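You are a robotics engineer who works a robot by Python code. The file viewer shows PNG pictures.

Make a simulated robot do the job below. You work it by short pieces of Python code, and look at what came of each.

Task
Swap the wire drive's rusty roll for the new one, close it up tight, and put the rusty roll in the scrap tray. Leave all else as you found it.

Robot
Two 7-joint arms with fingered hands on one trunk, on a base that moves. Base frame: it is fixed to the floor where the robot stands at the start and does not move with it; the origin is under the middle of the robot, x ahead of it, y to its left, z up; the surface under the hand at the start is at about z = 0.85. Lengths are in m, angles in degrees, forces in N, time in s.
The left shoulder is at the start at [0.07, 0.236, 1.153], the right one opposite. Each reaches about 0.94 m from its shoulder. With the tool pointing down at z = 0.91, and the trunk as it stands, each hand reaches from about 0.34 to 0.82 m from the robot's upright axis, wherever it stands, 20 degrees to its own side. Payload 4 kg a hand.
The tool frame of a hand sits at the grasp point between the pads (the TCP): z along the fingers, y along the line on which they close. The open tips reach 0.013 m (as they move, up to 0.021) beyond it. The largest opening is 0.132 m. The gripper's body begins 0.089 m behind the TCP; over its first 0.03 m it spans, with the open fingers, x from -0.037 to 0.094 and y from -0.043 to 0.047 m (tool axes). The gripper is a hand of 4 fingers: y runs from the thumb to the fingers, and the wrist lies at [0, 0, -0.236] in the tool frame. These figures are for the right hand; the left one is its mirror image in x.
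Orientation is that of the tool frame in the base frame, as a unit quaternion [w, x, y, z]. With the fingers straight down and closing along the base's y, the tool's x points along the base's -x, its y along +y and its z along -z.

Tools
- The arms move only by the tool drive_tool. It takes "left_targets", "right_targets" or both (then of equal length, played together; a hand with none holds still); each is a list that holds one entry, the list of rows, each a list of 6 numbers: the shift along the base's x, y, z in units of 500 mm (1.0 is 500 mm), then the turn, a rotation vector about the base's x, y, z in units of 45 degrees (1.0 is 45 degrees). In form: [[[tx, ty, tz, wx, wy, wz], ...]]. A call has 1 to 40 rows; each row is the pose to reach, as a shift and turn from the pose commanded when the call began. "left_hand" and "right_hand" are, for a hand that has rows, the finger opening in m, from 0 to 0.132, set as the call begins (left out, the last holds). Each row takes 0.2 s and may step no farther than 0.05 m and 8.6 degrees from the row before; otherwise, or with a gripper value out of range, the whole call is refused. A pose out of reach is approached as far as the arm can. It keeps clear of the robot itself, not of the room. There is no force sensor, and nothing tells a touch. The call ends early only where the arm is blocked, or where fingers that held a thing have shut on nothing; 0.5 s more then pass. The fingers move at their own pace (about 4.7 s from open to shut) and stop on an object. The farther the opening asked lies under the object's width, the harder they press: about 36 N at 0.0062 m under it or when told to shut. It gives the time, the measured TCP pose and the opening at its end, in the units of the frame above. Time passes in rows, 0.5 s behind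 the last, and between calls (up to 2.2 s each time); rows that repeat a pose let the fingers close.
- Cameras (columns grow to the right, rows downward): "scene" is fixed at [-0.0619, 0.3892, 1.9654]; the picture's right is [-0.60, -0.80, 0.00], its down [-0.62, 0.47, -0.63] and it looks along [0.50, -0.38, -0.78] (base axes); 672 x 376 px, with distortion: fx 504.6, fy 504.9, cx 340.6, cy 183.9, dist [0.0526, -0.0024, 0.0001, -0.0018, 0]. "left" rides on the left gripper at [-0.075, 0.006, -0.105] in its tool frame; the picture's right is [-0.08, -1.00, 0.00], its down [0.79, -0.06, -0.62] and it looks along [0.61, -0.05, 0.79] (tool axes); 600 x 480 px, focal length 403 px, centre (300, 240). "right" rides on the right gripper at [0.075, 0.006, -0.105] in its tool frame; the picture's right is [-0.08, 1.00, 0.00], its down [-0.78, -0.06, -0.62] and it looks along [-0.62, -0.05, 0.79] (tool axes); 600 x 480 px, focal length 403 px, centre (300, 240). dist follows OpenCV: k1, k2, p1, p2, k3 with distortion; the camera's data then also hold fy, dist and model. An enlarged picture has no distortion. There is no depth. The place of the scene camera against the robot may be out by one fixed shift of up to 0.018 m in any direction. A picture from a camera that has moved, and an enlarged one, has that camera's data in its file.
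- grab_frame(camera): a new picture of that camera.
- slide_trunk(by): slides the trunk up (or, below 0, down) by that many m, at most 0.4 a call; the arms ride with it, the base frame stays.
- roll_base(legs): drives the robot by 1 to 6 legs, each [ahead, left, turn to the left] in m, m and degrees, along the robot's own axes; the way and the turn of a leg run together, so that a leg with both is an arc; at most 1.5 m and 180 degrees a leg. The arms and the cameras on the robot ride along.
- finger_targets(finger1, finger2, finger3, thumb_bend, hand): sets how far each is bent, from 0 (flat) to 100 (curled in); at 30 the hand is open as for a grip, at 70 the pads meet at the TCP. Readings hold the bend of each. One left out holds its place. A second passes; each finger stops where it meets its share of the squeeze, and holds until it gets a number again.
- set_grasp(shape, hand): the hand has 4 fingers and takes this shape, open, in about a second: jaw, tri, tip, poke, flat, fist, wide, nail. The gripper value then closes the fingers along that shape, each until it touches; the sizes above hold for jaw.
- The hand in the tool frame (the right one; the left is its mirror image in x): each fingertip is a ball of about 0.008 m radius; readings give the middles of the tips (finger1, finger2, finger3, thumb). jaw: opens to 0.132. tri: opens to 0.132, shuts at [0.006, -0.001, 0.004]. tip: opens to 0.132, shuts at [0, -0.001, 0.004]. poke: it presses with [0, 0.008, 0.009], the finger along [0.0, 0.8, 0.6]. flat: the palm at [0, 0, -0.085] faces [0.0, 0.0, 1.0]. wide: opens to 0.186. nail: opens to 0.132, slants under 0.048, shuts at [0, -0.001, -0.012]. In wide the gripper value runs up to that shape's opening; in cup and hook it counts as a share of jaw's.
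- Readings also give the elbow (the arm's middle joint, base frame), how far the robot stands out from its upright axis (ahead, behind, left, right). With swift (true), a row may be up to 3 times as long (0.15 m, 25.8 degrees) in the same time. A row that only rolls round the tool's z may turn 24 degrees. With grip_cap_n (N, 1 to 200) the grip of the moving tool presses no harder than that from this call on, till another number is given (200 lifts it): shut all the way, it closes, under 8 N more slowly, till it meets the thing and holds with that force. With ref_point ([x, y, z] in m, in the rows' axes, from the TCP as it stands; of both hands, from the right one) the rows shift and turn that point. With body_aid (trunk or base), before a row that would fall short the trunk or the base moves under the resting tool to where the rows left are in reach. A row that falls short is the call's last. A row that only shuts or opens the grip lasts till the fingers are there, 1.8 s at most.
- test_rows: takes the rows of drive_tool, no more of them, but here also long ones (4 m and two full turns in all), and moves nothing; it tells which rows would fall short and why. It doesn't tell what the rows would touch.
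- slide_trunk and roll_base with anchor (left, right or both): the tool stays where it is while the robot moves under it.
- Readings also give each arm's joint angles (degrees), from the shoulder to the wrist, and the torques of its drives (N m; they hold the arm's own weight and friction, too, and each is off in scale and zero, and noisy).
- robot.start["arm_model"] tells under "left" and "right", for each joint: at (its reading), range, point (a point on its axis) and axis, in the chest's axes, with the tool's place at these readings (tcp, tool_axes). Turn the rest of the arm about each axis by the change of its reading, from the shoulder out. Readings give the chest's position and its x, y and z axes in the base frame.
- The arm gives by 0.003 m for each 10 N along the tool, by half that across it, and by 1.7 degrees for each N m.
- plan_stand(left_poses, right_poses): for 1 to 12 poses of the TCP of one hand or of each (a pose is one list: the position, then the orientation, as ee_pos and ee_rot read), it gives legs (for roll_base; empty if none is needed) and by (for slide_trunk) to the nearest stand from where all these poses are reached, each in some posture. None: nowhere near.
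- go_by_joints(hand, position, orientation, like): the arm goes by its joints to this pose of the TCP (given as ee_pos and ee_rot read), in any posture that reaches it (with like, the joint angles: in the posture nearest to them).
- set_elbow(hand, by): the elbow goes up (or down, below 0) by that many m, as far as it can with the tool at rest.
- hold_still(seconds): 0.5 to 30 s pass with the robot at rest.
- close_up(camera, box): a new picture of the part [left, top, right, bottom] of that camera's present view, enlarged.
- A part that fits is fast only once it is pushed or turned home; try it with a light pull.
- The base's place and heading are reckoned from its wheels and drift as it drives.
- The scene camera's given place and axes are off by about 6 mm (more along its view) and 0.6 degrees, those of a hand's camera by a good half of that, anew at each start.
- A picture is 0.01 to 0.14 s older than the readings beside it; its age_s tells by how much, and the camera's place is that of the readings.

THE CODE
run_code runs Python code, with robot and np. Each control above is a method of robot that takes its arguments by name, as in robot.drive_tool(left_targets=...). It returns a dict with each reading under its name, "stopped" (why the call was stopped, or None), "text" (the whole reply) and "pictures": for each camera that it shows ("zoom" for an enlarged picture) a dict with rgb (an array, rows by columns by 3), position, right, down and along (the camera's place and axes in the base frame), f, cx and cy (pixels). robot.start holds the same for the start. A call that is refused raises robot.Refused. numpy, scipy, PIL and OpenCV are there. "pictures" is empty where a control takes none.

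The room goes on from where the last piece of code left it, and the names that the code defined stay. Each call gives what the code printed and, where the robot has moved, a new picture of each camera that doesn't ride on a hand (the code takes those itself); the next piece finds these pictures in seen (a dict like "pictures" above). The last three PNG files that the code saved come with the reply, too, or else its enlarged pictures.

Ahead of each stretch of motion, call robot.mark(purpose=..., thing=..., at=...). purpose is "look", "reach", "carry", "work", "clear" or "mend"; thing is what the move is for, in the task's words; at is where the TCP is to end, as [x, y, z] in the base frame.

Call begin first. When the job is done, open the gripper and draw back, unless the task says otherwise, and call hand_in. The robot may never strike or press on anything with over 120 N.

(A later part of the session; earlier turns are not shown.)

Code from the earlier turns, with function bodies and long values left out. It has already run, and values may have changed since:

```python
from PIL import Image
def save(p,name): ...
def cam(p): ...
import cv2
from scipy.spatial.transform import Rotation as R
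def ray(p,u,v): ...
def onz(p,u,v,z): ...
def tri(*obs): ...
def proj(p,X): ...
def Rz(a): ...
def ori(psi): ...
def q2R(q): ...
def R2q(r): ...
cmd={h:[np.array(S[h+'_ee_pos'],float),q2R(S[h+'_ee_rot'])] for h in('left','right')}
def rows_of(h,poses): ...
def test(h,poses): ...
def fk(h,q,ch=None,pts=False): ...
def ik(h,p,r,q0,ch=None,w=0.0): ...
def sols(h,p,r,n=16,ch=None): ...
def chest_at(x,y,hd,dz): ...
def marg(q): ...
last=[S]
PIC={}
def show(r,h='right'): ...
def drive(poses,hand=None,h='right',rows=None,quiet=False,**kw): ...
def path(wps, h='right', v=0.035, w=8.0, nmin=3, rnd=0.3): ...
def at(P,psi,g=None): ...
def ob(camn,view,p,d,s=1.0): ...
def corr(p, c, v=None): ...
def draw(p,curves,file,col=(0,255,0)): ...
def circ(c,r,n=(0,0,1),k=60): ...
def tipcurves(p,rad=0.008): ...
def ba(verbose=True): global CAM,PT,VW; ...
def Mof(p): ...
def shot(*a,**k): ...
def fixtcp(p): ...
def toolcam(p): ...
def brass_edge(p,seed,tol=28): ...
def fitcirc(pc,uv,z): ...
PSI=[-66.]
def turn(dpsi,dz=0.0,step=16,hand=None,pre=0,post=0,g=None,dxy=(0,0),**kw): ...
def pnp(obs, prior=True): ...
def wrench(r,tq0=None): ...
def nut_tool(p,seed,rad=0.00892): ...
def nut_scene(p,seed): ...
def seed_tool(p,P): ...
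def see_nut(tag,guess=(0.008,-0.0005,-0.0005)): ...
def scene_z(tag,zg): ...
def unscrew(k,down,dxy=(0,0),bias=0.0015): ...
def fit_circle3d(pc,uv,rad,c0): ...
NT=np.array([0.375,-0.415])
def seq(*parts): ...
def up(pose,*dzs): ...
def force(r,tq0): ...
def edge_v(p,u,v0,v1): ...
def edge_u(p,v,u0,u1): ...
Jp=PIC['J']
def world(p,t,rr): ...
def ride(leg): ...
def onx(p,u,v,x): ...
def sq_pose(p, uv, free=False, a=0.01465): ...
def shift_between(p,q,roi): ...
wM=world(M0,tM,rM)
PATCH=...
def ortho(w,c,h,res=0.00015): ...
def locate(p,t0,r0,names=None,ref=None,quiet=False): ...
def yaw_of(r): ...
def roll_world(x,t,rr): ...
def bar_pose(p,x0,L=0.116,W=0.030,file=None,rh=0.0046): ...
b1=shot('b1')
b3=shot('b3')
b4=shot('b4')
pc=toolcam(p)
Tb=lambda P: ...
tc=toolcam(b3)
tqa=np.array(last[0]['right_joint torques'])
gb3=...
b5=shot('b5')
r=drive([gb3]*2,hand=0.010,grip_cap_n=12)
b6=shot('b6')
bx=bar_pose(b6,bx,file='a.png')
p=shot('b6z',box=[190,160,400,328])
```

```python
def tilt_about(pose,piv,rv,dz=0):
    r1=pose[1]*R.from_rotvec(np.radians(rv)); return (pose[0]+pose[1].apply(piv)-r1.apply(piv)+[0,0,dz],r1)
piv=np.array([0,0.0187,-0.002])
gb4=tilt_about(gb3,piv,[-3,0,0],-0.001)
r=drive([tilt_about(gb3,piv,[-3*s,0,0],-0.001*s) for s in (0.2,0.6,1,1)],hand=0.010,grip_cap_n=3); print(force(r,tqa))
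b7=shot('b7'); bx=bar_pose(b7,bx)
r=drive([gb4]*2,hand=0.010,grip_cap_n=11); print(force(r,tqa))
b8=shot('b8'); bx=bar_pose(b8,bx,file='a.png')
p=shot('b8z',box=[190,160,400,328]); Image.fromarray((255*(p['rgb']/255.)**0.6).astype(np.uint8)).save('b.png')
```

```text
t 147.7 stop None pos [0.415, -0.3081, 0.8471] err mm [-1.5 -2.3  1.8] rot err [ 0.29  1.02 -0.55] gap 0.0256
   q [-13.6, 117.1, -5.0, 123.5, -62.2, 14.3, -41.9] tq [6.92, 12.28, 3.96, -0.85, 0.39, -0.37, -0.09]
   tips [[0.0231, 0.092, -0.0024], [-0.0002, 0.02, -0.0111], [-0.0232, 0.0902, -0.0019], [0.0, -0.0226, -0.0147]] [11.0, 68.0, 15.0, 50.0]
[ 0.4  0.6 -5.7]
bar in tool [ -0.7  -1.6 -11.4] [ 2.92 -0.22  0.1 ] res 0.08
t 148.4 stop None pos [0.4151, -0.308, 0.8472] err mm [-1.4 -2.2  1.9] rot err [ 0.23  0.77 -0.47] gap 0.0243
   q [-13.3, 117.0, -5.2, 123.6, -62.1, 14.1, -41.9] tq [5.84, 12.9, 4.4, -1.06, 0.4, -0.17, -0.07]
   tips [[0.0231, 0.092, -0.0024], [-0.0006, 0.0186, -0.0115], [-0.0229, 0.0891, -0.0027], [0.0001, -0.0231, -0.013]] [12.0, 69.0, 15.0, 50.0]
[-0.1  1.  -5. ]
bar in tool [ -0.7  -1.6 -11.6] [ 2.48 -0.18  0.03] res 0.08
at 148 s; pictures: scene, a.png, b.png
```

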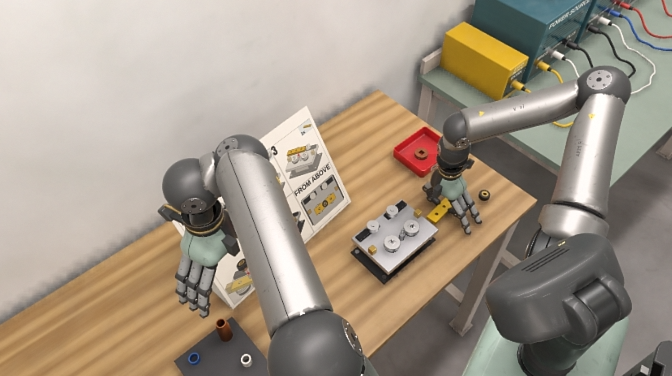

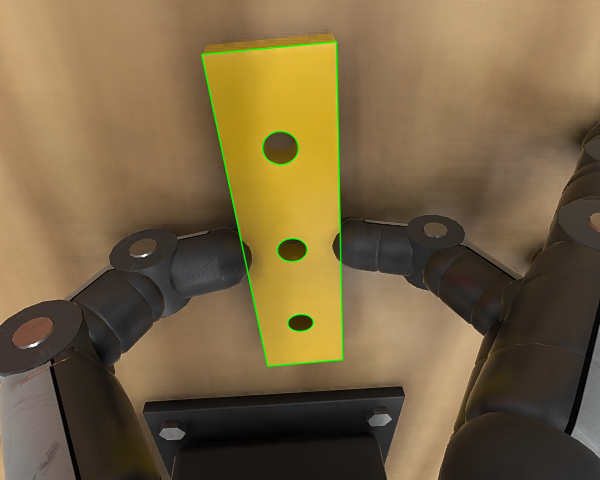

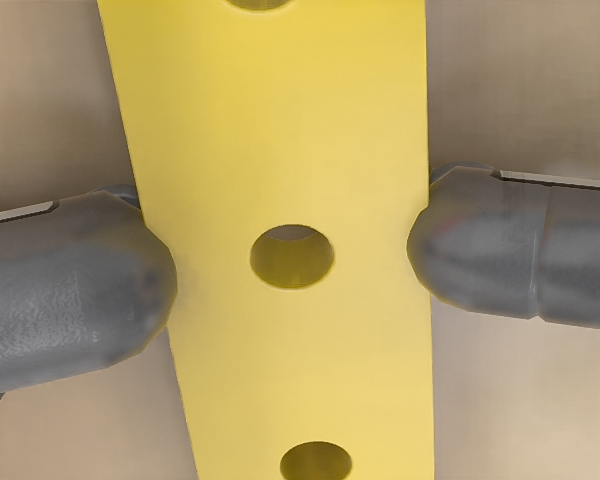

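```python
robot.mark(purpose='carry',thing="the wire drive's yellow bar",at=[0.39,-0.12,0.929])
r=drive(up(gb4,0.002,0.005,0.009,0.013,0.015))
b9=shot('b9'); bx=bar_pose(b9,bx,file='a.png')
p=shot('b9z',box=[190,160,400,328]); Image.fromarray((255*(p['rgb']/255.)**0.6).astype(np.uint8)).save('b.png')
```

```text
t 149.8 stop None pos [0.4164, -0.3089, 0.8607] err mm [-0.1 -3.1  0.4] rot err [ 0.23  0.77 -0.47] gap 0.0231
   q [-10.8, 117.7, -5.6, 124.3, -63.2, 15.5, -41.7] tq [8.67, 14.89, 5.43, -1.34, -0.14, -0.1, 0.0]
   tips [[0.0228, 0.0895, -0.0005], [-0.0005, 0.018, -0.011], [-0.0226, 0.0796, 0.0033], [0.0001, -0.024, -0.012]] [14.0, 70.0, 26.0, 50.0]
bar in tool [ -0.7  -2.7 -10.4] [-2.39 -0.17  0.01] res 0.08
at 150 s; pictures: scene, a.png, b.png
```

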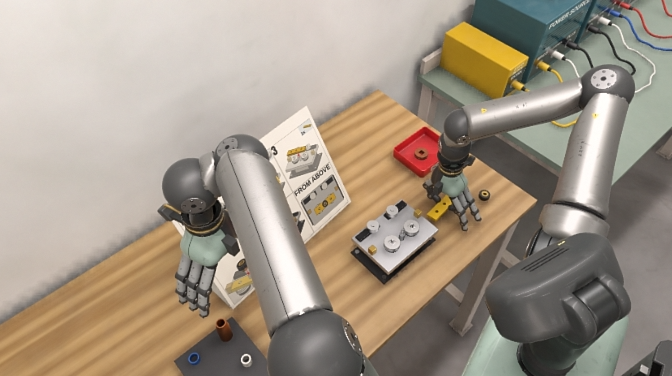

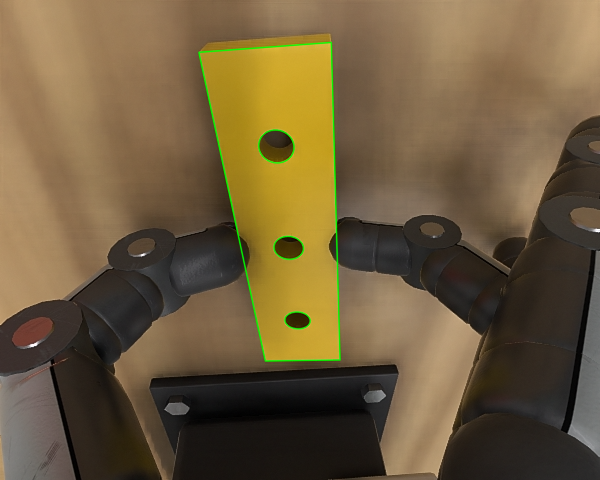

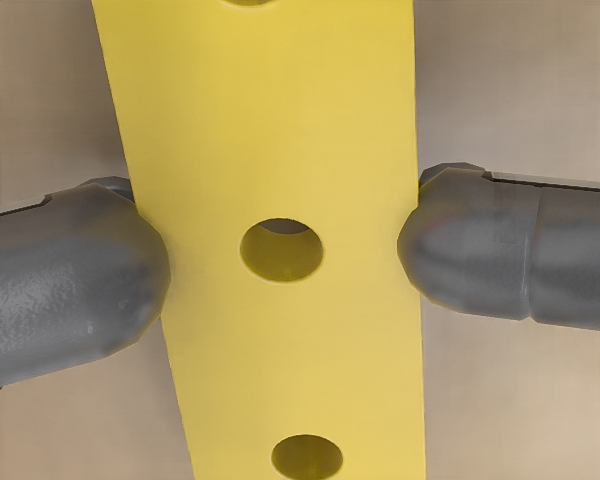

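```python
RERR=R.from_rotvec(np.radians([0.2,0.5,-0.5]))
def bar_cmd(P,x,yaw=95.1):
    rc=RERR.inv()*ori(yaw)*R.from_rotvec(x[3:]).inv(); return (np.array(P,float)-rc.apply(x[:3]),rc)
r=drive(path([bar_cmd((0.417,-0.305,0.880),bx)],nmin=4))
b10=shot('b10'); bx=bar_pose(b10,bx,file='a.png')
p=shot('b10z',box=[190,160,400,328]); Image.fromarray((255*(p['rgb']/255.)**0.6).astype(np.uint8)).save('b.png')
```

```text
t 151.0 stop None pos [0.4143, -0.3088, 0.8693] err mm [-0.6 -2.8 -0.2] rot err [ 0.58  0.64 -0.57] gap 0.0231
   q [1.5, 116.0, -14.6, 129.3, -62.1, 10.4, -36.7] tq [6.13, 14.59, 5.58, -1.83, 0.02, -0.09, -0.08]
   tips [[0.0228, 0.0895, -0.0005], [-0.0005, 0.018, -0.011], [-0.0226, 0.0796, 0.0033], [0.0001, -0.024, -0.012]] [14.0, 70.0, 26.0, 50.0]
bar in tool [ -0.6  -2.7 -10.4] [-2.36 -0.26 -0.  ] res 0.08
at 151 s; pictures: scene, a.png, b.png
```

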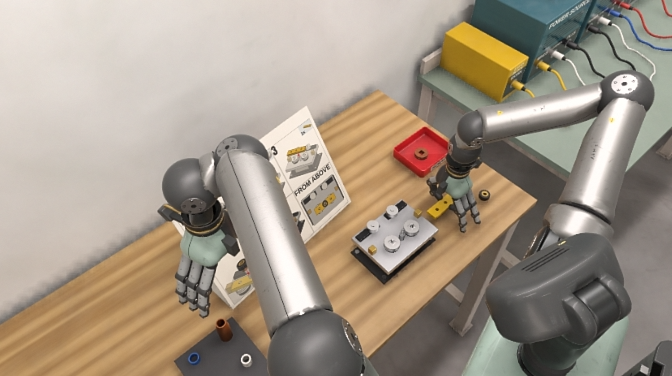

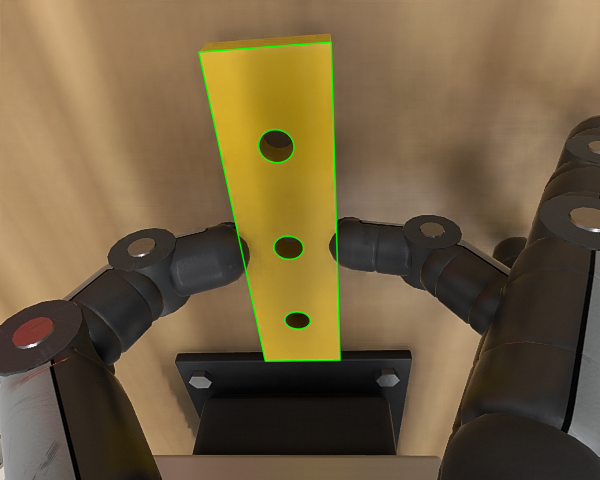

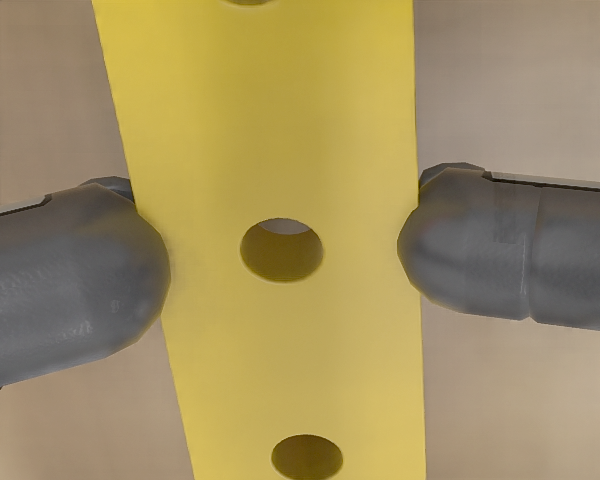

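```python
hov=bar_cmd((0.391,-0.1191,0.9675),bx)
ps=seq(([bar_cmd((0.416,-0.303,0.955),bx),bar_cmd((0.409,-0.265,0.976),bx),bar_cmd((0.393,-0.135,0.976),bx),hov],{'v':0.02}))
r=drive(ps); PSI[0]=yaw_of(hov[1]); tqa=np.array(r['right_joint torques'])
c0=shot('c0'); bx=bar_pose(c0,bx,file='a.png')
def bar_world(x,t,rr):
    Rw=rr*R.from_rotvec(x[3:]); top=t+rr.apply(x[:3]); bot=top+Rw.apply([0,0,0.009]); print('  top',top,'bottom',bot,'yaw',round(yaw_of(Rw),2),'axis tilt',np.degrees(-Rw.apply([0,0,1])[:2]).round(2)); return top,bot,Rw
t,rr=locate(c0,c0['tcp']+[0,0.001,0],c0['rot']); top,bot,Rw=bar_world(bx,t,rr)
print('reference: bar seated, picture J'); tj,rj=locate(Jp,Jp['tcp'],Jp['rot'],names=['idlR','brL']); xj=bar_pose(Jp,[-0.0015,-0.002,0.0345,0,0,0]); bar_world(xj,tj,rj)
p=shot('c0s',camera='scene',box=[370,195,435,250],file='b.png')
```

```text
t 154.7 stop None pos [0.3866, -0.1236, 0.9557] err mm [-2.3 -3.6 -1.3] rot err [ 0.59  0.7  -0.56] gap 0.0231
   q [-23.4, 134.4, 33.0, 136.9, -59.4, 24.8, 1.0] tq [10.88, 6.85, 4.74, -3.34, -0.04, -0.12, -0.08]
   tips [[0.0228, 0.0895, -0.0005], [-0.0005, 0.018, -0.011], [-0.0226, 0.0796, 0.0033], [0.0001, -0.024, -0.012]] [14.0, 70.0, 26.0, 50.0]
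bar in tool [ -0.8  -2.8 -10. ] [-2.26 -0.4  -0.02] res 0.16
[('idlR', 0.63, array([-0.15, -0.15])), ('brR', 0.06, array([1.5, 1.5])), ('lev', 0.2, array([-1.5,  1.5])), ('brL', 0.1, array([-1.5, -1.5]))]
pnp tcp [ 0.3873 -0.1214  0.9563] minus read [0.7 2.2 0.6] minus cmd [-1.5 -1.4 -0.7] rot [-0.  0. -0.] res 0.0
  top [ 0.3897 -0.1204  0.9664] bottom [ 0.3896 -0.1203  0.9574] yaw 95.06 axis tilt [ 0.17 -0.5 ]
reference: bar seated, picture J
[('idlR', 0.65, array([-0.15, -0.  ])), ('brL', 0.84, array([0.15, 0.15]))]
pnp tcp [ 0.3883 -0.1217  0.9745] minus read [ 0.1  1.  -1.8] minus cmd [-0.7 -1.3 -0.5] rot [-0.01 -0.    0.02] res 0.3
bar in tool [-1.2 -2.6 34.7] [ 0.46  0.31 -0.09] res 0.19
  top [ 0.3906 -0.1202  0.9398] bottom [ 0.3906 -0.1202  0.9308] yaw 94.96 axis tilt [-0.13  0.13]
at 155 s; pictures: scene, a.png, b.png
```

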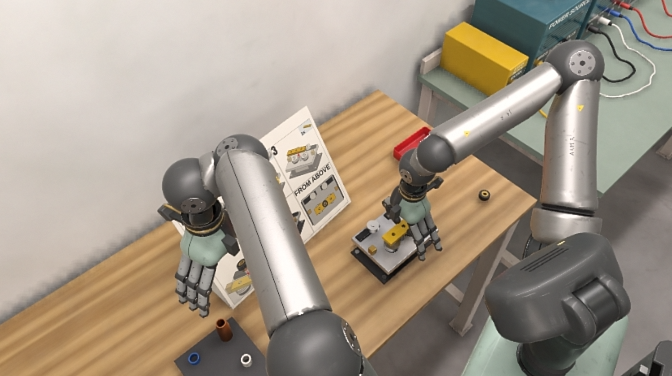

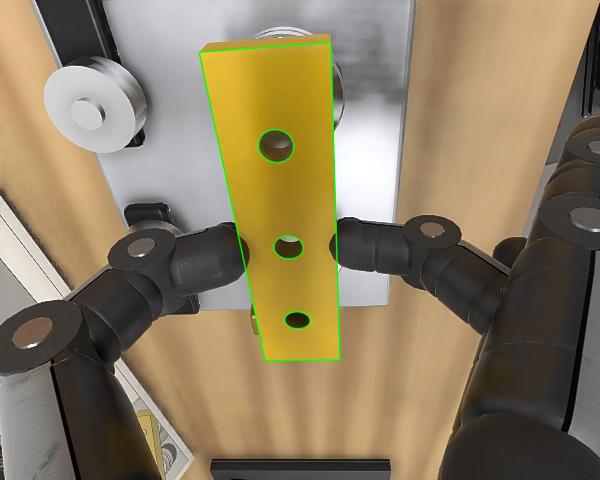

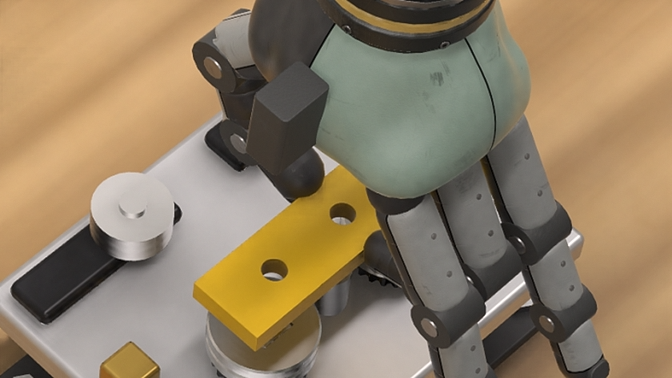

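```python
wJ=world(Jp,tj,rj)
PATCH['corner']=(onz(wM,380,317,0.9125),0.008); PATCH['levL']=(onz(wJ,155,194,0.9195),0.007); PATCH['mat']=(onz(wM,383,459,0.855),0.012)
t,rr=locate(c0,t,c0['rot'],names=['idlR','corner']); top,bot,Rw=bar_world(bx,t,rr)
def bar_curves(top,Rw): return [top+Rw.apply(np.array([[1,-1,0],[1,1,0],[-1,1,0],[-1,-1,0],[1,-1,0]])*[0.058,0.015,0])]+[top+Rw.apply(circ([a,0,0],0.0046)) for a in (-.034,0,.034)]
pc=corr(PIC['c0s'],CAM['s']); pn=corr(PIC['Ns'],CAM['s'])
print('scene now',onz(pc,342.5,214,top[2]),onz(pc,273.5,270,top[2]),'seated',onz(pn,335,218,0.9398),onz(pn,266.5,275,0.9398))
p=shot('c0z',box=[249,215,329,279]); draw(world(p,t,rr),[circ(PT['stud'],0.003),circ(PT['stud']-[0,0,.001],0.004)]+bar_curves(top,Rw),'a.png')
```

```text
[('idlR', 0.63, array([-0., -0.])), ('corner', 0.93, array([0.15, 0.45]))]
pnp tcp [ 0.3874 -0.1215  0.9557] minus read [0.8 2.1 0. ] minus cmd [-1.4 -1.4 -1.3] rot [-0.02 -0.01  0.03] res 0.5
  top [ 0.3898 -0.1205  0.9658] bottom [ 0.3897 -0.1204  0.9568] yaw 95.09 axis tilt [ 0.16 -0.49]
scene now [ 0.3898 -0.1209  0.9658] [ 0.3867 -0.087   0.9658] seated [ 0.3909 -0.1215  0.9398] [ 0.3875 -0.0871  0.9398]
at 155 s; pictures: a.png
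```

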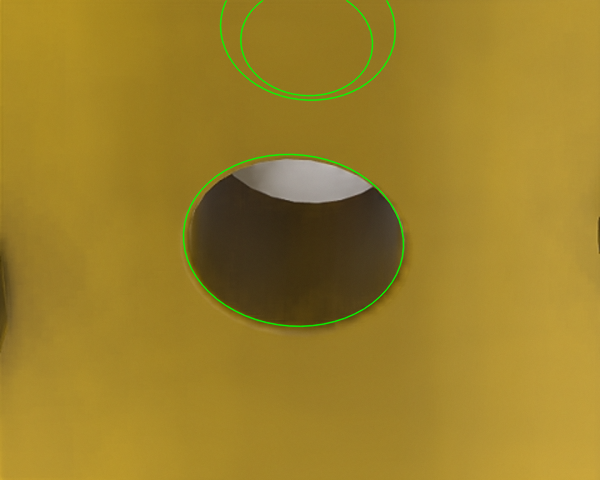

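```python
def moved(d,rv=(0,0,0),piv=(0,0,0)):
    p0,r0=cmd['right']; r1=R.from_rotvec(np.radians(rv))*r0; return (p0+r0.apply(piv)-r1.apply(piv)+np.array(d),r1)
p1=moved([0.0007,0.0,0.9445-bot[2]],[-0.4,0,0],bx[:3])
r=drive(up(p1,0.0112,0.009,0.007,0.005,0.0025,0)); print(force(r,tqa))
c1=shot('c1'); bx=bar_pose(c1,bx,file='a.png')
t,rr=locate(c1,c1['tcp']+[0,0.001,0],c1['rot'],names=['idlR','corner']); top,bot,Rw=bar_world(bx,t,rr)
p=shot('c1z',box=[249,215,329,279]); draw(world(p,t,rr),[circ(PT['stud'],0.003)]+bar_curves(top,Rw),'b.png')
```

```text
t 156.5 stop None pos [0.3884, -0.1237, 0.9452] err mm [-1.2 -3.6  0.5] rot err [ 0.59  0.44 -0.5 ] gap 0.023
   q [-25.0, 134.6, 32.3, 137.2, -58.7, 22.5, 1.2] tq [10.29, 7.27, 3.96, -3.16, -0.46, -0.22, -0.04]
   tips [[0.0228, 0.0895, -0.0005], [-0.0005, 0.018, -0.011], [-0.0226, 0.0796, 0.0033], [0.0001, -0.024, -0.012]] [14.0, 70.0, 26.0, 50.0]
[ 0.7 -1.4 -1.9]
bar in tool [ -0.9  -2.8 -10.3] [-2.64 -2.23 -0.15] res 0.16
[('idlR', 0.61, array([-0., -0.])), ('corner', 0.92, array([-0. ,  0.3]))]
pnp tcp [ 0.3885 -0.1223  0.9439] minus read [ 0.1  1.4 -1.3] minus cmd [-1.  -2.2 -0.8] rot [-0.01 -0.01  0.02] res 0.3
  top [ 0.3908 -0.1211  0.9543] bottom [ 0.3907 -0.1208  0.9453] yaw 95.33 axis tilt [ 0.37 -1.92]
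at 157 s; pictures: scene, a.png, b.png
```

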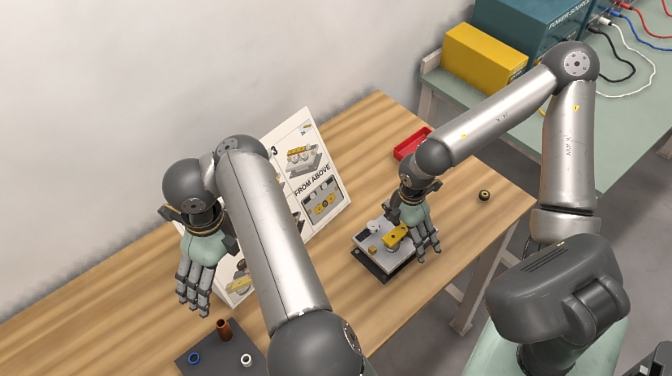

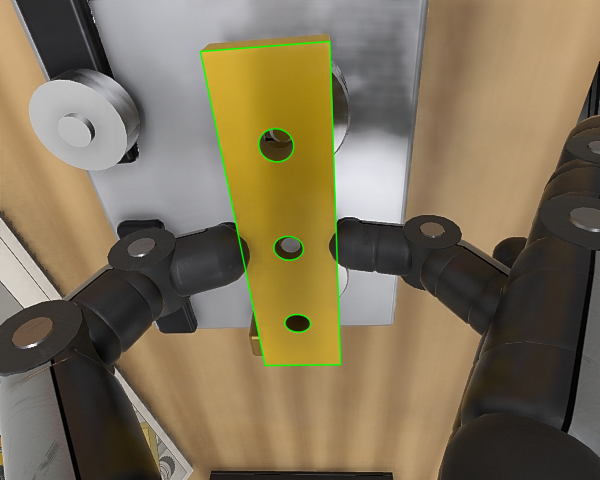

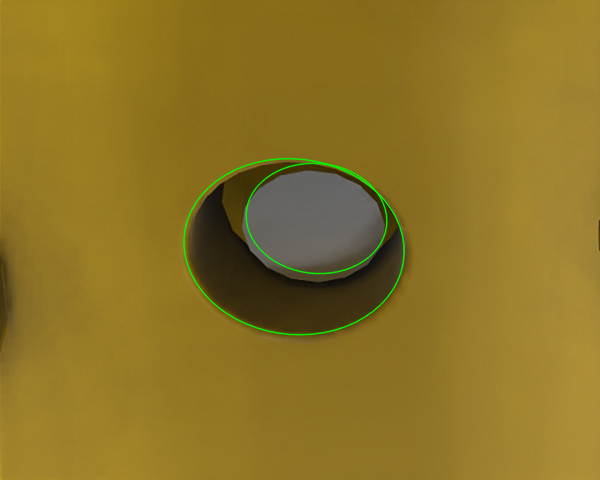

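```python
pA=moved([-0.0006,0.0011,-0.001],[-1.3,0,-0.25],bx[:3])
pB=(pA[0]+[0,0,-0.0140],pA[1])
r=drive([pA]+up(pB,0.0125,0.011,0.009,0.0065,0.004,0.0018,0.0005,0)); print(force(r,tqa))
c2=shot('c2'); bx=bar_pose(c2,bx,file='a.png')
t,rr=locate(c2,c2['tcp']+[0,0.001,0],c2['rot'],names=['idlR','corner']); top,bot,Rw=bar_world(bx,t,rr)
p=shot('c2s',camera='scene',box=[370,200,435,255],file='b.png')
```

```text
t 158.7 stop None pos [0.3883, -0.1228, 0.9292] err mm [-0.7 -3.6 -0.5] rot err [ 0.52  0.6  -0.61] gap 0.0237
   q [-29.9, 134.4, 35.3, 137.2, -60.8, 19.9, 2.6] tq [9.23, 6.58, 3.61, -1.37, 0.1, 0.33, -0.05]
   tips [[0.0228, 0.0895, -0.0005], [-0.0005, 0.018, -0.011], [-0.0229, 0.0783, 0.0044], [0.0003, -0.0237, -0.0129]] [14.0, 70.0, 26.0, 50.0]
[-2.   0.1 -4.9]
bar in tool [ -0.7  -2.7 -11. ] [-2.19 -1.6   0.03] res 0.16
[('idlR', 0.56, array([-0.15, -0.  ])), ('corner', 0.9, array([-0., -0.]))]
pnp tcp [ 0.3876 -0.1217  0.9295] minus read [-0.7  1.1  0.3] minus cmd [-1.4 -2.4 -0.3] rot [-0.   -0.    0.01] res 0.1
  top [ 0.3897 -0.1204  0.9406] bottom [ 0.3897 -0.1205  0.9316] yaw 94.71 axis tilt [-0.02  0.03]
at 159 s; pictures: scene, a.png, b.png
```

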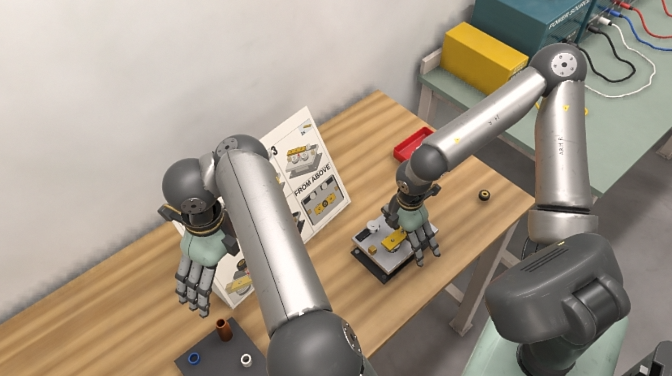

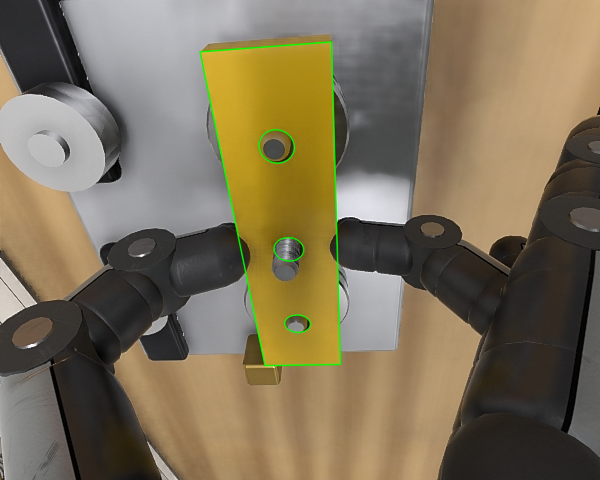

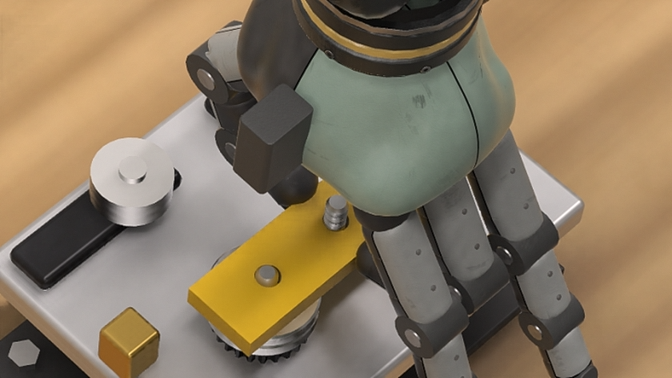

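```python
robot.mark(purpose='clear',thing="the wire drive's yellow bar",at=[0.39,-0.13,0.985])
r=drive([pB],hand=0.042,quiet=True)
ps=seq(up(pB,0.005,0.016),([(pB[0]+[0,-0.015,0.058],ori(100))],{'v':0.03}))
r=drive(ps,quiet=True)
robot.mark(purpose='reach',thing="the wire drive's nut",at=[0.366,-0.415,0.872])
r=robot.set_grasp(shape='tri',hand='right'); last[0]=r
G=np.array([0.0078,-0.0005,0])
ps=path([at((0.383,-0.28,0.98),140,G),at((NT[0],NT[1]+0.001,0.905),176,G)],v=0.028)
r=drive(ps,hand=0.046); PSI[0]=176
d0=shot('d0',box=[235,110,355,206],file='a.png'); xn,tn,sd=fit_circle3d(toolcam(d0),brass_edge(d0,seed_tool(d0,[0.008,0,0.033])),0.00897,[0.008,0,0.033]); print(xn,tn,sd)
p=shot('d0s',camera='scene',box=[370,200,435,255],file='b.png')
```

```text
t 166.8 stop None pos [0.3658, -0.4178, 0.9035] err mm [-1.4 -3.8 -1.5] rot err [-0.45  0.36 -0.59] gap 0.0468
   q [24.7, 127.7, -43.2, 126.7, -59.8, 19.3, -135.7] tq [2.31, 14.21, 5.23, -2.28, -0.04, -0.28, 0.0]
   tips [[0.0232, 0.0318, 0.0051], [0.0003, 0.0306, 0.0046], [-0.0226, 0.1008, -0.0109], [-0.0002, -0.0325, 0.0046]] [56.0, 56.0, 2.0, 56.0]
[ 0.0083 -0.0011  0.0309] [ 0.5344 -0.9707] 0.026
at 167 s; pictures: scene, a.png, b.png
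```

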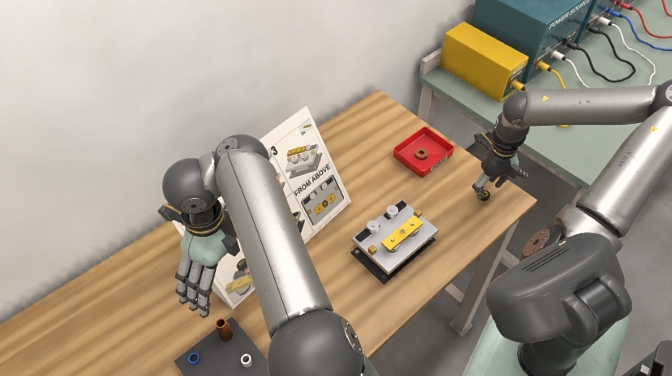

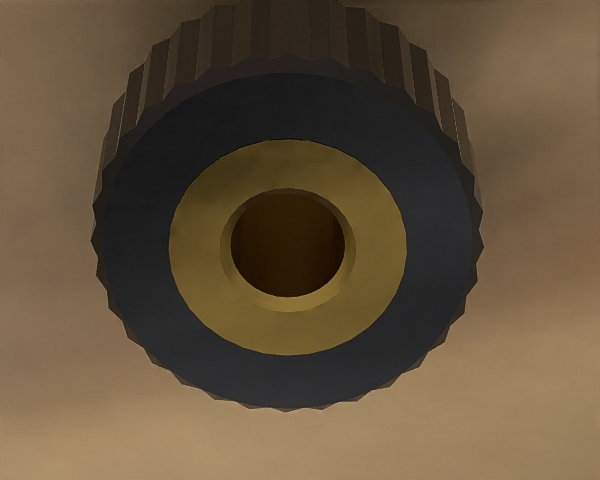

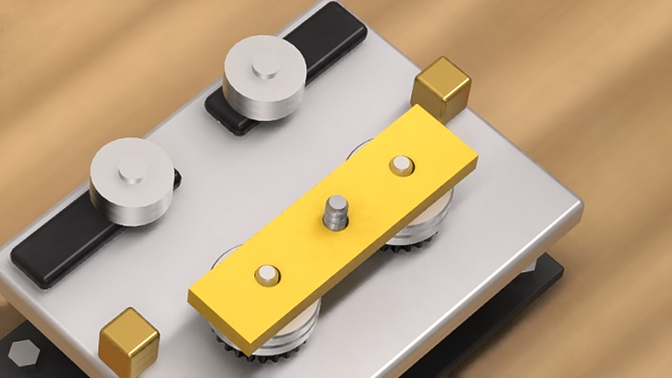

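```python
gn3=(cmd['right'][0]+cmd['right'][1].apply([0.0003,-0.0004,0.0320]),cmd['right'][1])
r=drive(up(gn3,0.028,0.018,0.008,0.002,0),hand=0.040,quiet=True)
r=drive([gn3]*2,hand=0.013,grip_cap_n=15)
def nut3(tag,guess=(0.008,-0.0005,-0.001),file='a.png'):
    p=shot(tag,box=[243,160,343,240],file=file); x,tn,sd=fit_circle3d(toolcam(p),brass_edge(p,seed_tool(p,guess)),0.00898,guess); print('nut in tool',(x*1000).round(1),tn.round(2),sd); return x,tn
xn,tn=nut3('d1')
robot.mark(purpose='carry',thing="the wire drive's nut",at=[0.388,-0.128,0.97])
r=drive(up(gn3,0.003,0.010,0.02))
xn,tn=nut3('d2',file='b.png')
```

```text
t 169.6 stop None pos [0.3662, -0.4182, 0.8715] err mm [-1.3 -4.6 -1.5] rot err [-0.45  0.36 -0.7 ] gap 0.0213
   q [23.4, 124.5, -45.9, 126.4, -57.7, 14.8, -135.4] tq [2.41, 15.3, 5.1, -1.92, 0.07, -0.18, -0.04]
   tips [[0.0228, 0.0177, 0.0041], [-0.0002, 0.0177, 0.0043], [-0.0231, 0.0897, -0.0023], [-0.0001, -0.019, 0.0031]] [65.0, 64.0, 14.0, 63.0]
nut in tool [ 9.8 -0.3 -0.5] [-1.43 -1.83] 0.021
t 170.7 stop None pos [0.3682, -0.4168, 0.8941] err mm [ 0.7 -3.2  1.1] rot err [-0.45  0.36 -0.7 ] gap 0.0218
   q [24.2, 126.7, -44.1, 126.8, -59.0, 17.7, -135.3] tq [1.58, 14.58, 5.35, -2.5, -0.04, -0.14, -0.03]
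   tips [[0.023, 0.0161, 0.003], [-0.0002, 0.0177, 0.0043], [-0.0231, 0.0828, 0.0008], [-0.0001, -0.019, 0.0031]] [65.0, 64.0, 22.0, 63.0]
nut in tool [ 9.9 -0.4 -0.4] [-2.52 -1.51] 0.022
at 171 s; pictures: scene, a.png, b.png
```

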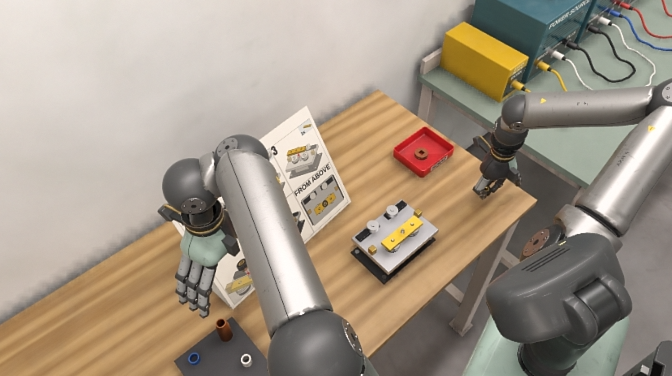

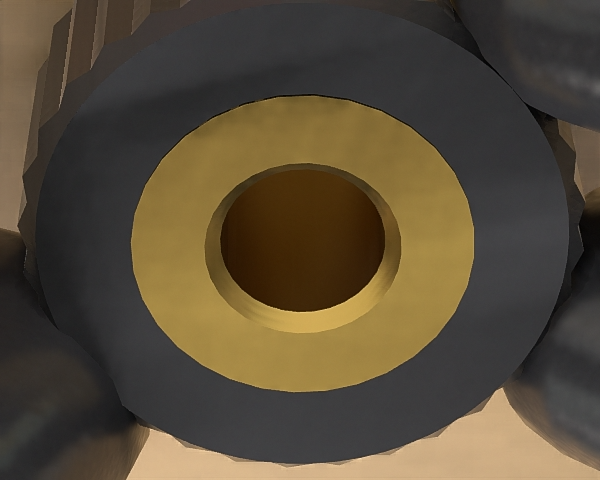

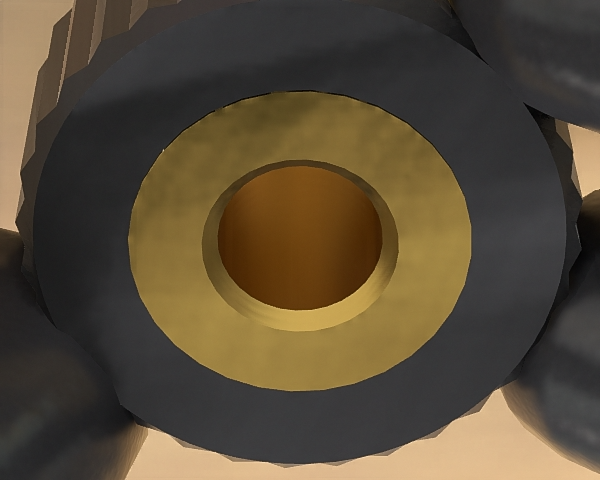

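```python
def nutR(tn): return R.from_rotvec(np.radians([-tn[1],tn[0],0]))
print(nutR(tn).apply([0,0,1]))
def nut_cmd(P,psi,x,tn): rc=ori(psi)*nutR(tn).inv(); return (np.array(P,float)-rc.apply(x),rc)
ST=np.array([0.3900,-0.1203]); O2_=np.array([0.001,0.002,0.0012])
hov=nut_cmd(np.r_[ST,0.980]+O2_,252,xn,tn)
ps=path([nut_cmd((0.377,-0.39,0.96),180,xn,tn),nut_cmd((0.383,-0.28,0.995),208,xn,tn),nut_cmd((0.390,-0.135,0.993),248,xn,tn),hov],v=0.03)
test('right',ps)
r=drive(ps); PSI[0]=252; tqa=np.array(r['right_joint torques'])
xn,tn=nut3('e1',xn,None); e0=shot('e0',file='a.png'); es=shot('es',camera='scene',box=[370,200,435,255],file='b.png')
```

```text
[-0.0439 -0.0263  0.9987]
every row is in reach
right fingertips at the last pose, as now bent (base frame): [[0.409, -0.114, 0.977], [0.404, -0.137, 0.975], [0.458, -0.18, 0.98], [0.369, -0.125, 0.976]]
t 174.0 stop None pos [0.3851, -0.1305, 0.9795] err mm [-3.2 -2.7 -0.9] rot err [-0.47 -0.55 -0.66] gap 0.0218
   q [-15.1, 135.9, 27.3, 137.3, -56.0, 28.7, -156.6] tq [9.69, 6.98, 3.93, -4.21, 0.17, -0.26, -0.03]
   tips [[0.023, 0.0161, 0.003], [-0.0002, 0.0177, 0.0043], [-0.0232, 0.078, 0.0036], [-0.0001, -0.019, 0.0031]] [66.0, 64.0, 26.0, 63.0]
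nut in tool [ 9.9 -0.5 -0.7] [-1.36 -1.32] 0.02
at 174 s; pictures: scene, a.png, b.png
```

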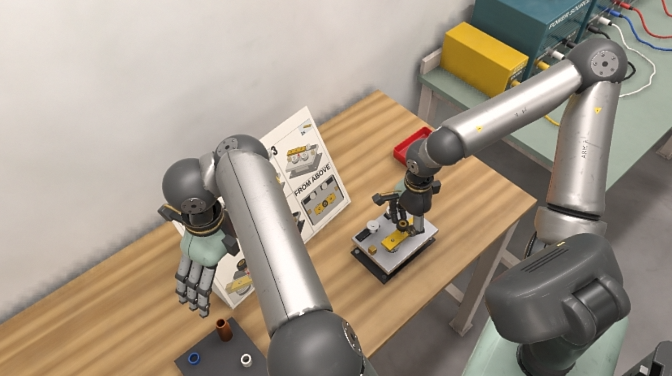

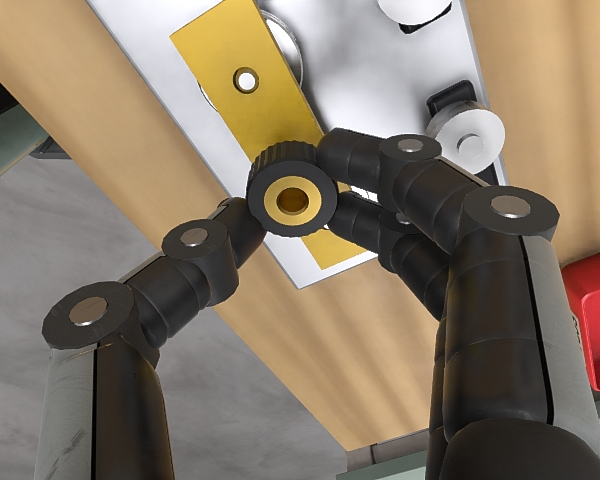

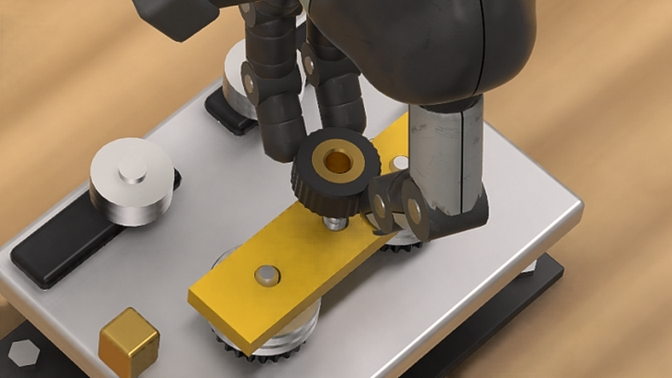

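```python
ea=shot('ea',box=[160,20,300,132],file='a.png'); eb=shot('eb',box=[410,90,530,186],file='b.png'); ec=shot('ec',box=[270,220,370,300],file='c.png')
t,rr=pnp([(e0,'pinL',246.5,81),(e0,'idlR',470.5,146),(e0,'c2',169,36),(e0,'c3',321,270)])
def nut_world(x,tn,t,rr):
    top=t+rr.apply(x); a=(rr*nutR(tn)).apply([0,0,1]); print('  top',top,'bottom',top+0.022*a,'tilt',np.degrees(-a[:2]).round(2)); return top,top+0.022*a,a
top,bot,ax=nut_world(xn,tn,t,rr)
print(fitcirc(corr(es,CAM['s']),brass_edge(es,(318,160)),top[2]+0.0008))
```

```text
pnp tcp [ 0.388  -0.1269  0.979 ] minus read [ 2.9  3.6 -0.5] minus cmd [-0.4  0.9 -1.4] rot [0.03 0.   0.13] res 2.1
  top [ 0.3906 -0.1173  0.9801] bottom [ 0.391  -0.1171  0.9581] tilt [-1.05 -0.59]
(array([ 0.3899, -0.1171,  0.0089]), np.float64(0.00011087146590777623))
at 174 s; pictures: a.png, b.png, c.png
```

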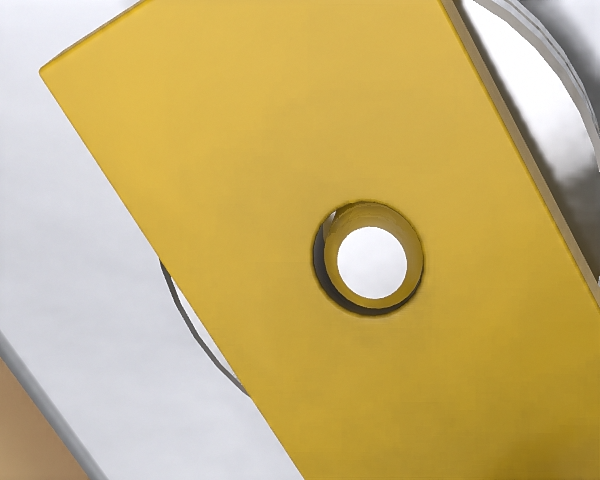

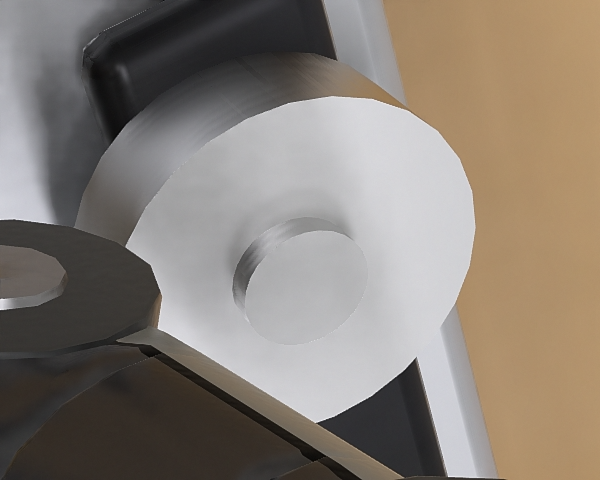

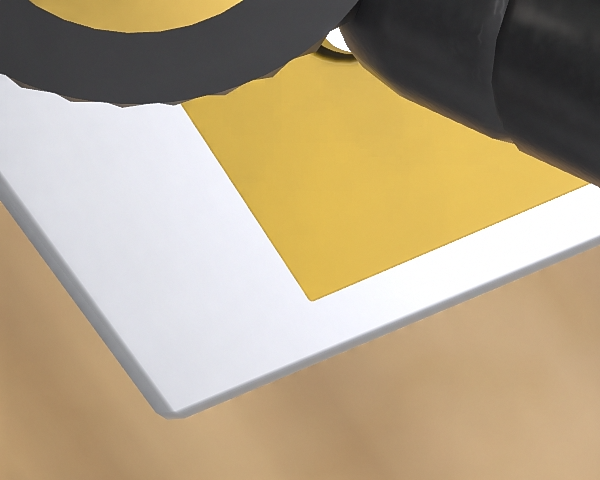

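```python
def blob(p,uv,rad):
    u,v=np.round(uv).astype(int); im=p['rgb'].min(2).astype(float); sub=im[max(v-rad,0):v+rad,u-rad:u+rad]
    m=(sub>(sub.max()*0.6+np.median(sub)*0.4)).astype(np.uint8); n,l,st,c=cv2.connectedComponentsWithStats(m); i=1+st[1:,4].argmax(); return c[i]+[u-rad,max(v-rad,0)]
t,rr=pnp([(ea,'pinL',372.5,262),(eb,'idlR',306,288),(ea,'c2',38,71),(ec,'c3',312,302)]); top,bot,ax=nut_world(xn,tn,t,rr)
wE=world(e0,t,rr)
PATCH['pinL']=(PT['pinL'],0.006); PATCH['c2']=(PT['c2'],0.005); PATCH['c3']=(PT['c3'],0.005); PATCH['cornR']=(onz(wE,299,288,0.9125),0.006)
p1=moved([0.3902-top[0],ST[1]-top[1],0.9755-top[2]],[-0.55,1.0,0],xn)
p0=tuple(cmd['right'])
r=drive(path([p1],nmin=4))
xn,tn=nut3('f1',xn,None); f0=shot('f0',file='a.png'); fs=shot('fs',camera='scene',box=[370,200,435,255],file='b.png')
t,rr=locate(f0,t+p1[0]-p0[0],f0['rot'],names=['idlR','pinL','c2','c3','cornR'],ref=wE); top,bot,ax=nut_world(xn,tn,t,rr)
print(fitcirc(corr(fs,CAM['s']),brass_edge(fs,(322,163)),top[2]+0.0008))
```

```text
pnp tcp [ 0.388  -0.1268  0.9783] minus read [ 2.9  3.7 -1.2] minus cmd [-0.4  1.  -2.1] rot [0.03 0.01 0.53] res 4.6
  top [ 0.3906 -0.1173  0.9795] bottom [ 0.391  -0.117   0.9575] tilt [-1.04 -0.6 ]
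t 175.3 stop None pos [0.3863, -0.1345, 0.9761] err mm [-1.7 -3.6 -0.5] rot err [-0.13 -0.29 -0.64] gap 0.0218
   q [-17.6, 133.2, 29.8, 136.5, -59.8, 28.9, -158.2] tq [9.53, 7.52, 4.39, -3.57, 0.12, -0.3, -0.05]
   tips [[0.023, 0.0161, 0.003], [-0.0002, 0.0177, 0.0043], [-0.0232, 0.078, 0.0036], [-0.0001, -0.019, 0.0031]] [66.0, 64.0, 26.0, 63.0]
nut in tool [ 9.9 -0.5 -0.8] [-1.33 -1.31] 0.021
[('idlR', 0.65, array([-0.15, -0.3 ])), ('pinL', 0.98, array([ 0.3, -0. ])), ('c2', 0.99, array([0.3 , 0.15])), ('c3', 0.94, array([-0.3, -0. ])), ('cornR', 0.97, array([-0.45,  0.15]))]
pnp tcp [ 0.3884 -0.1308  0.9753] minus read [ 2.1  3.7 -0.8] minus cmd [ 0.4  0.  -1.2] rot [ 0.03 -0.    0.14] res 1.2
  top [ 0.391  -0.1213  0.9764] bottom [ 0.391  -0.1211  0.9544] tilt [ 0.2 -0.4]
(array([ 0.3905, -0.1214,  0.0089]), np.float64(0.00010479649384455175))
at 175 s; pictures: scene, a.png, b.png
```

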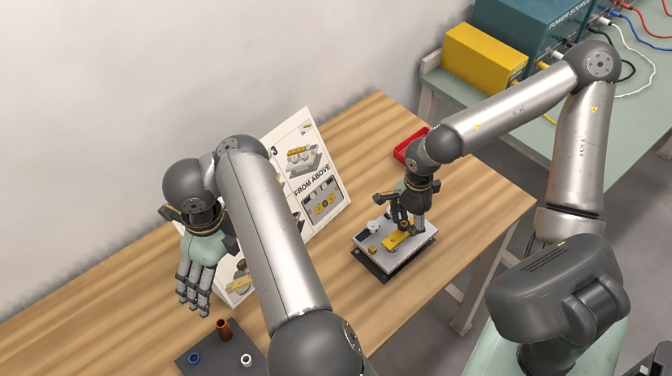

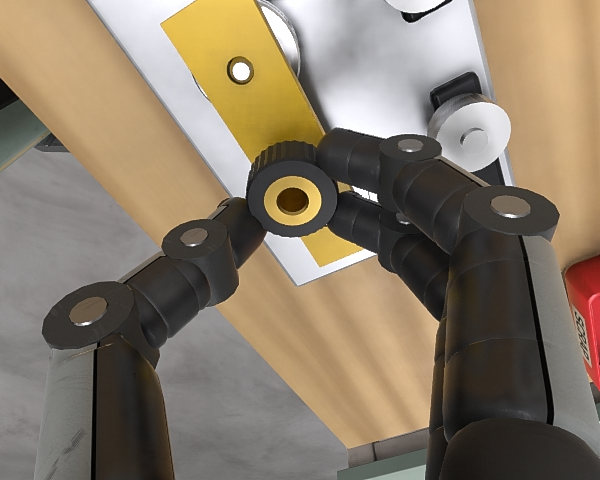

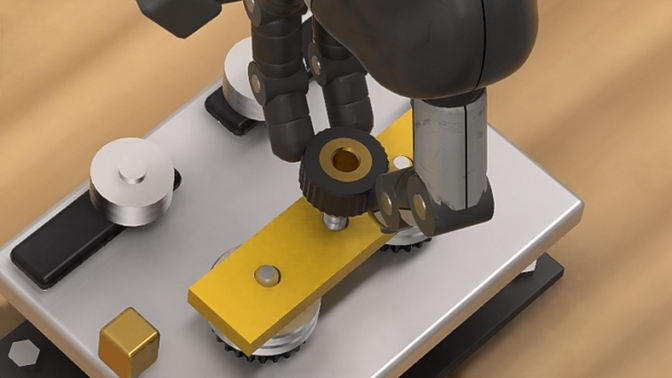

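```python
p0=tuple(cmd['right']); tqa=np.array(last[0]['right_joint torques'])
p2=moved([-0.0007,0.0012,0.9678-top[2]])
r=drive(up(p2,0.0078,0.0065,0.005,0.0035,0.002,0.0008,0)); print(force(r,tqa))
xn,tn=nut3('g1',xn,None); g0=shot('g0',file='a.png')
t,rr=locate(g0,t+p2[0]-p0[0],g0['rot'],names=['idlR','pinL','c2','c3','cornR'],ref=wE); top,bot,ax=nut_world(xn,tn,t,rr)
print(scene_z('gs',top[2]+0.0008))
```

```text
t 176.7 stop None pos [0.3865, -0.1334, 0.967] err mm [-0.8 -3.7 -1. ] rot err [-0.13 -0.29 -0.64] gap 0.0217
   q [-18.8, 133.3, 29.7, 136.9, -59.1, 27.5, -157.6] tq [9.97, 7.32, 4.41, -3.76, -0.02, -0.23, -0.05]
   tips [[0.023, 0.0161, 0.003], [-0.0002, 0.0177, 0.0043], [-0.0232, 0.078, 0.0036], [-0.0001, -0.019, 0.0031]] [65.0, 64.0, 26.0, 63.0]
[-0.3 -0.5  1.4]
nut in tool [10.  -0.5 -0.6] [-1.53 -1.24] 0.021
[('idlR', 0.76, array([-0.  , -0.75])), ('pinL', 0.99, array([ 0.3, -0. ])), ('c2', 0.99, array([0.3 , 0.15])), ('c3', 0.72, array([-0.45,  0.6 ])), ('cornR', 0.96, array([-0.45, -0.3 ]))]
pnp tcp [ 0.3879 -0.1298  0.9675] minus read [1.4 3.6 0.5] minus cmd [ 0.7 -0.1 -0.5] rot [0.04 0.02 0.19] res 1.6
  top [ 0.3906 -0.1202  0.9684] bottom [ 0.3905 -0.1201  0.9464] tilt [ 0.21 -0.17]
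(np.float64(0.9690310916162704), np.float64(9.814051556266235e-05))
at 177 s; pictures: scene, a.png, b.png
```

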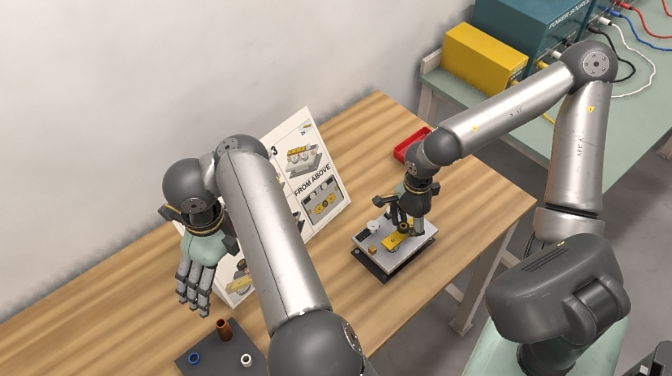

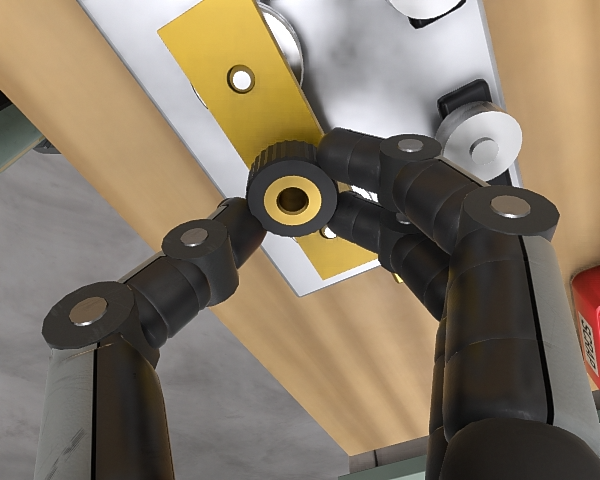

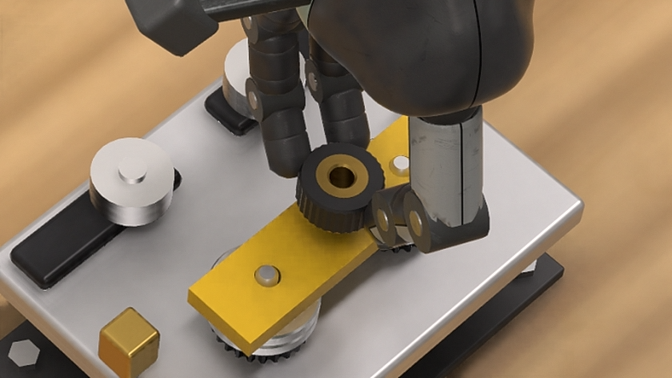

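```python
robot.mark(purpose='work',thing="the wire drive's nut (screw on)",at=[0.394,-0.127,0.964])
def screw(dpsi,dz,press,g,step=16,hand=None,pre=0,**kw):
    n=max(2,int(np.ceil(abs(dpsi)/step+2)))
    wt=np.minimum(1,np.minimum(np.arange(1,n+1),np.arange(n,0,-1))/3.); s=np.r_[np.zeros(pre),np.cumsum(wt)/wt.sum()]
    p0,r0=cmd['right']; ref=r0.apply(g); zz=dz*s-press*np.minimum(1,s*12)
    rows=[[0.,0.,float(z/0.5),0.,0.,float(dpsi*x/45)] for x,z in zip(s,zz)]
    r1=Rz(dpsi)*r0; r=drive([(p0+ref+[0,0,zz[-1]]-r1.apply(g),r1)],hand=hand,rows=rows,ref_point=[float(a) for a in ref],swift=bool(step>8.5),**kw); PSI[0]+=dpsi; return r
r=screw(-318,-0.0011,0.0014,xn,step=14)
xn,tn=nut3('h1',xn,None); h0=shot('h0',file='a.png'); print(scene_z('hs',0.968))
```

```text
t 182.0 stop None pos [0.3943, -0.1319, 0.9658] err mm [-0.1 -3.   0.3] rot err [-0.11 -0.72 -0.75] gap 0.0225
   q [-28.6, 125.7, 42.3, 134.5, -70.4, 26.0, 157.6] tq [8.2, 8.11, 4.77, -1.83, 0.71, 0.68, -0.04]
   tips [[0.0231, 0.0151, 0.005], [0.0001, 0.017, 0.0043], [-0.0232, 0.078, 0.0036], [-0.0001, -0.019, 0.0031]] [66.0, 65.0, 26.0, 63.0]
nut in tool [ 9.9 -0.6 -1.5] [-1.32 -1.46] 0.02
(np.float64(0.9678987687341191), np.float64(0.0001007860494819584))
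at 182 s; pictures: scene, a.png, b.png
```

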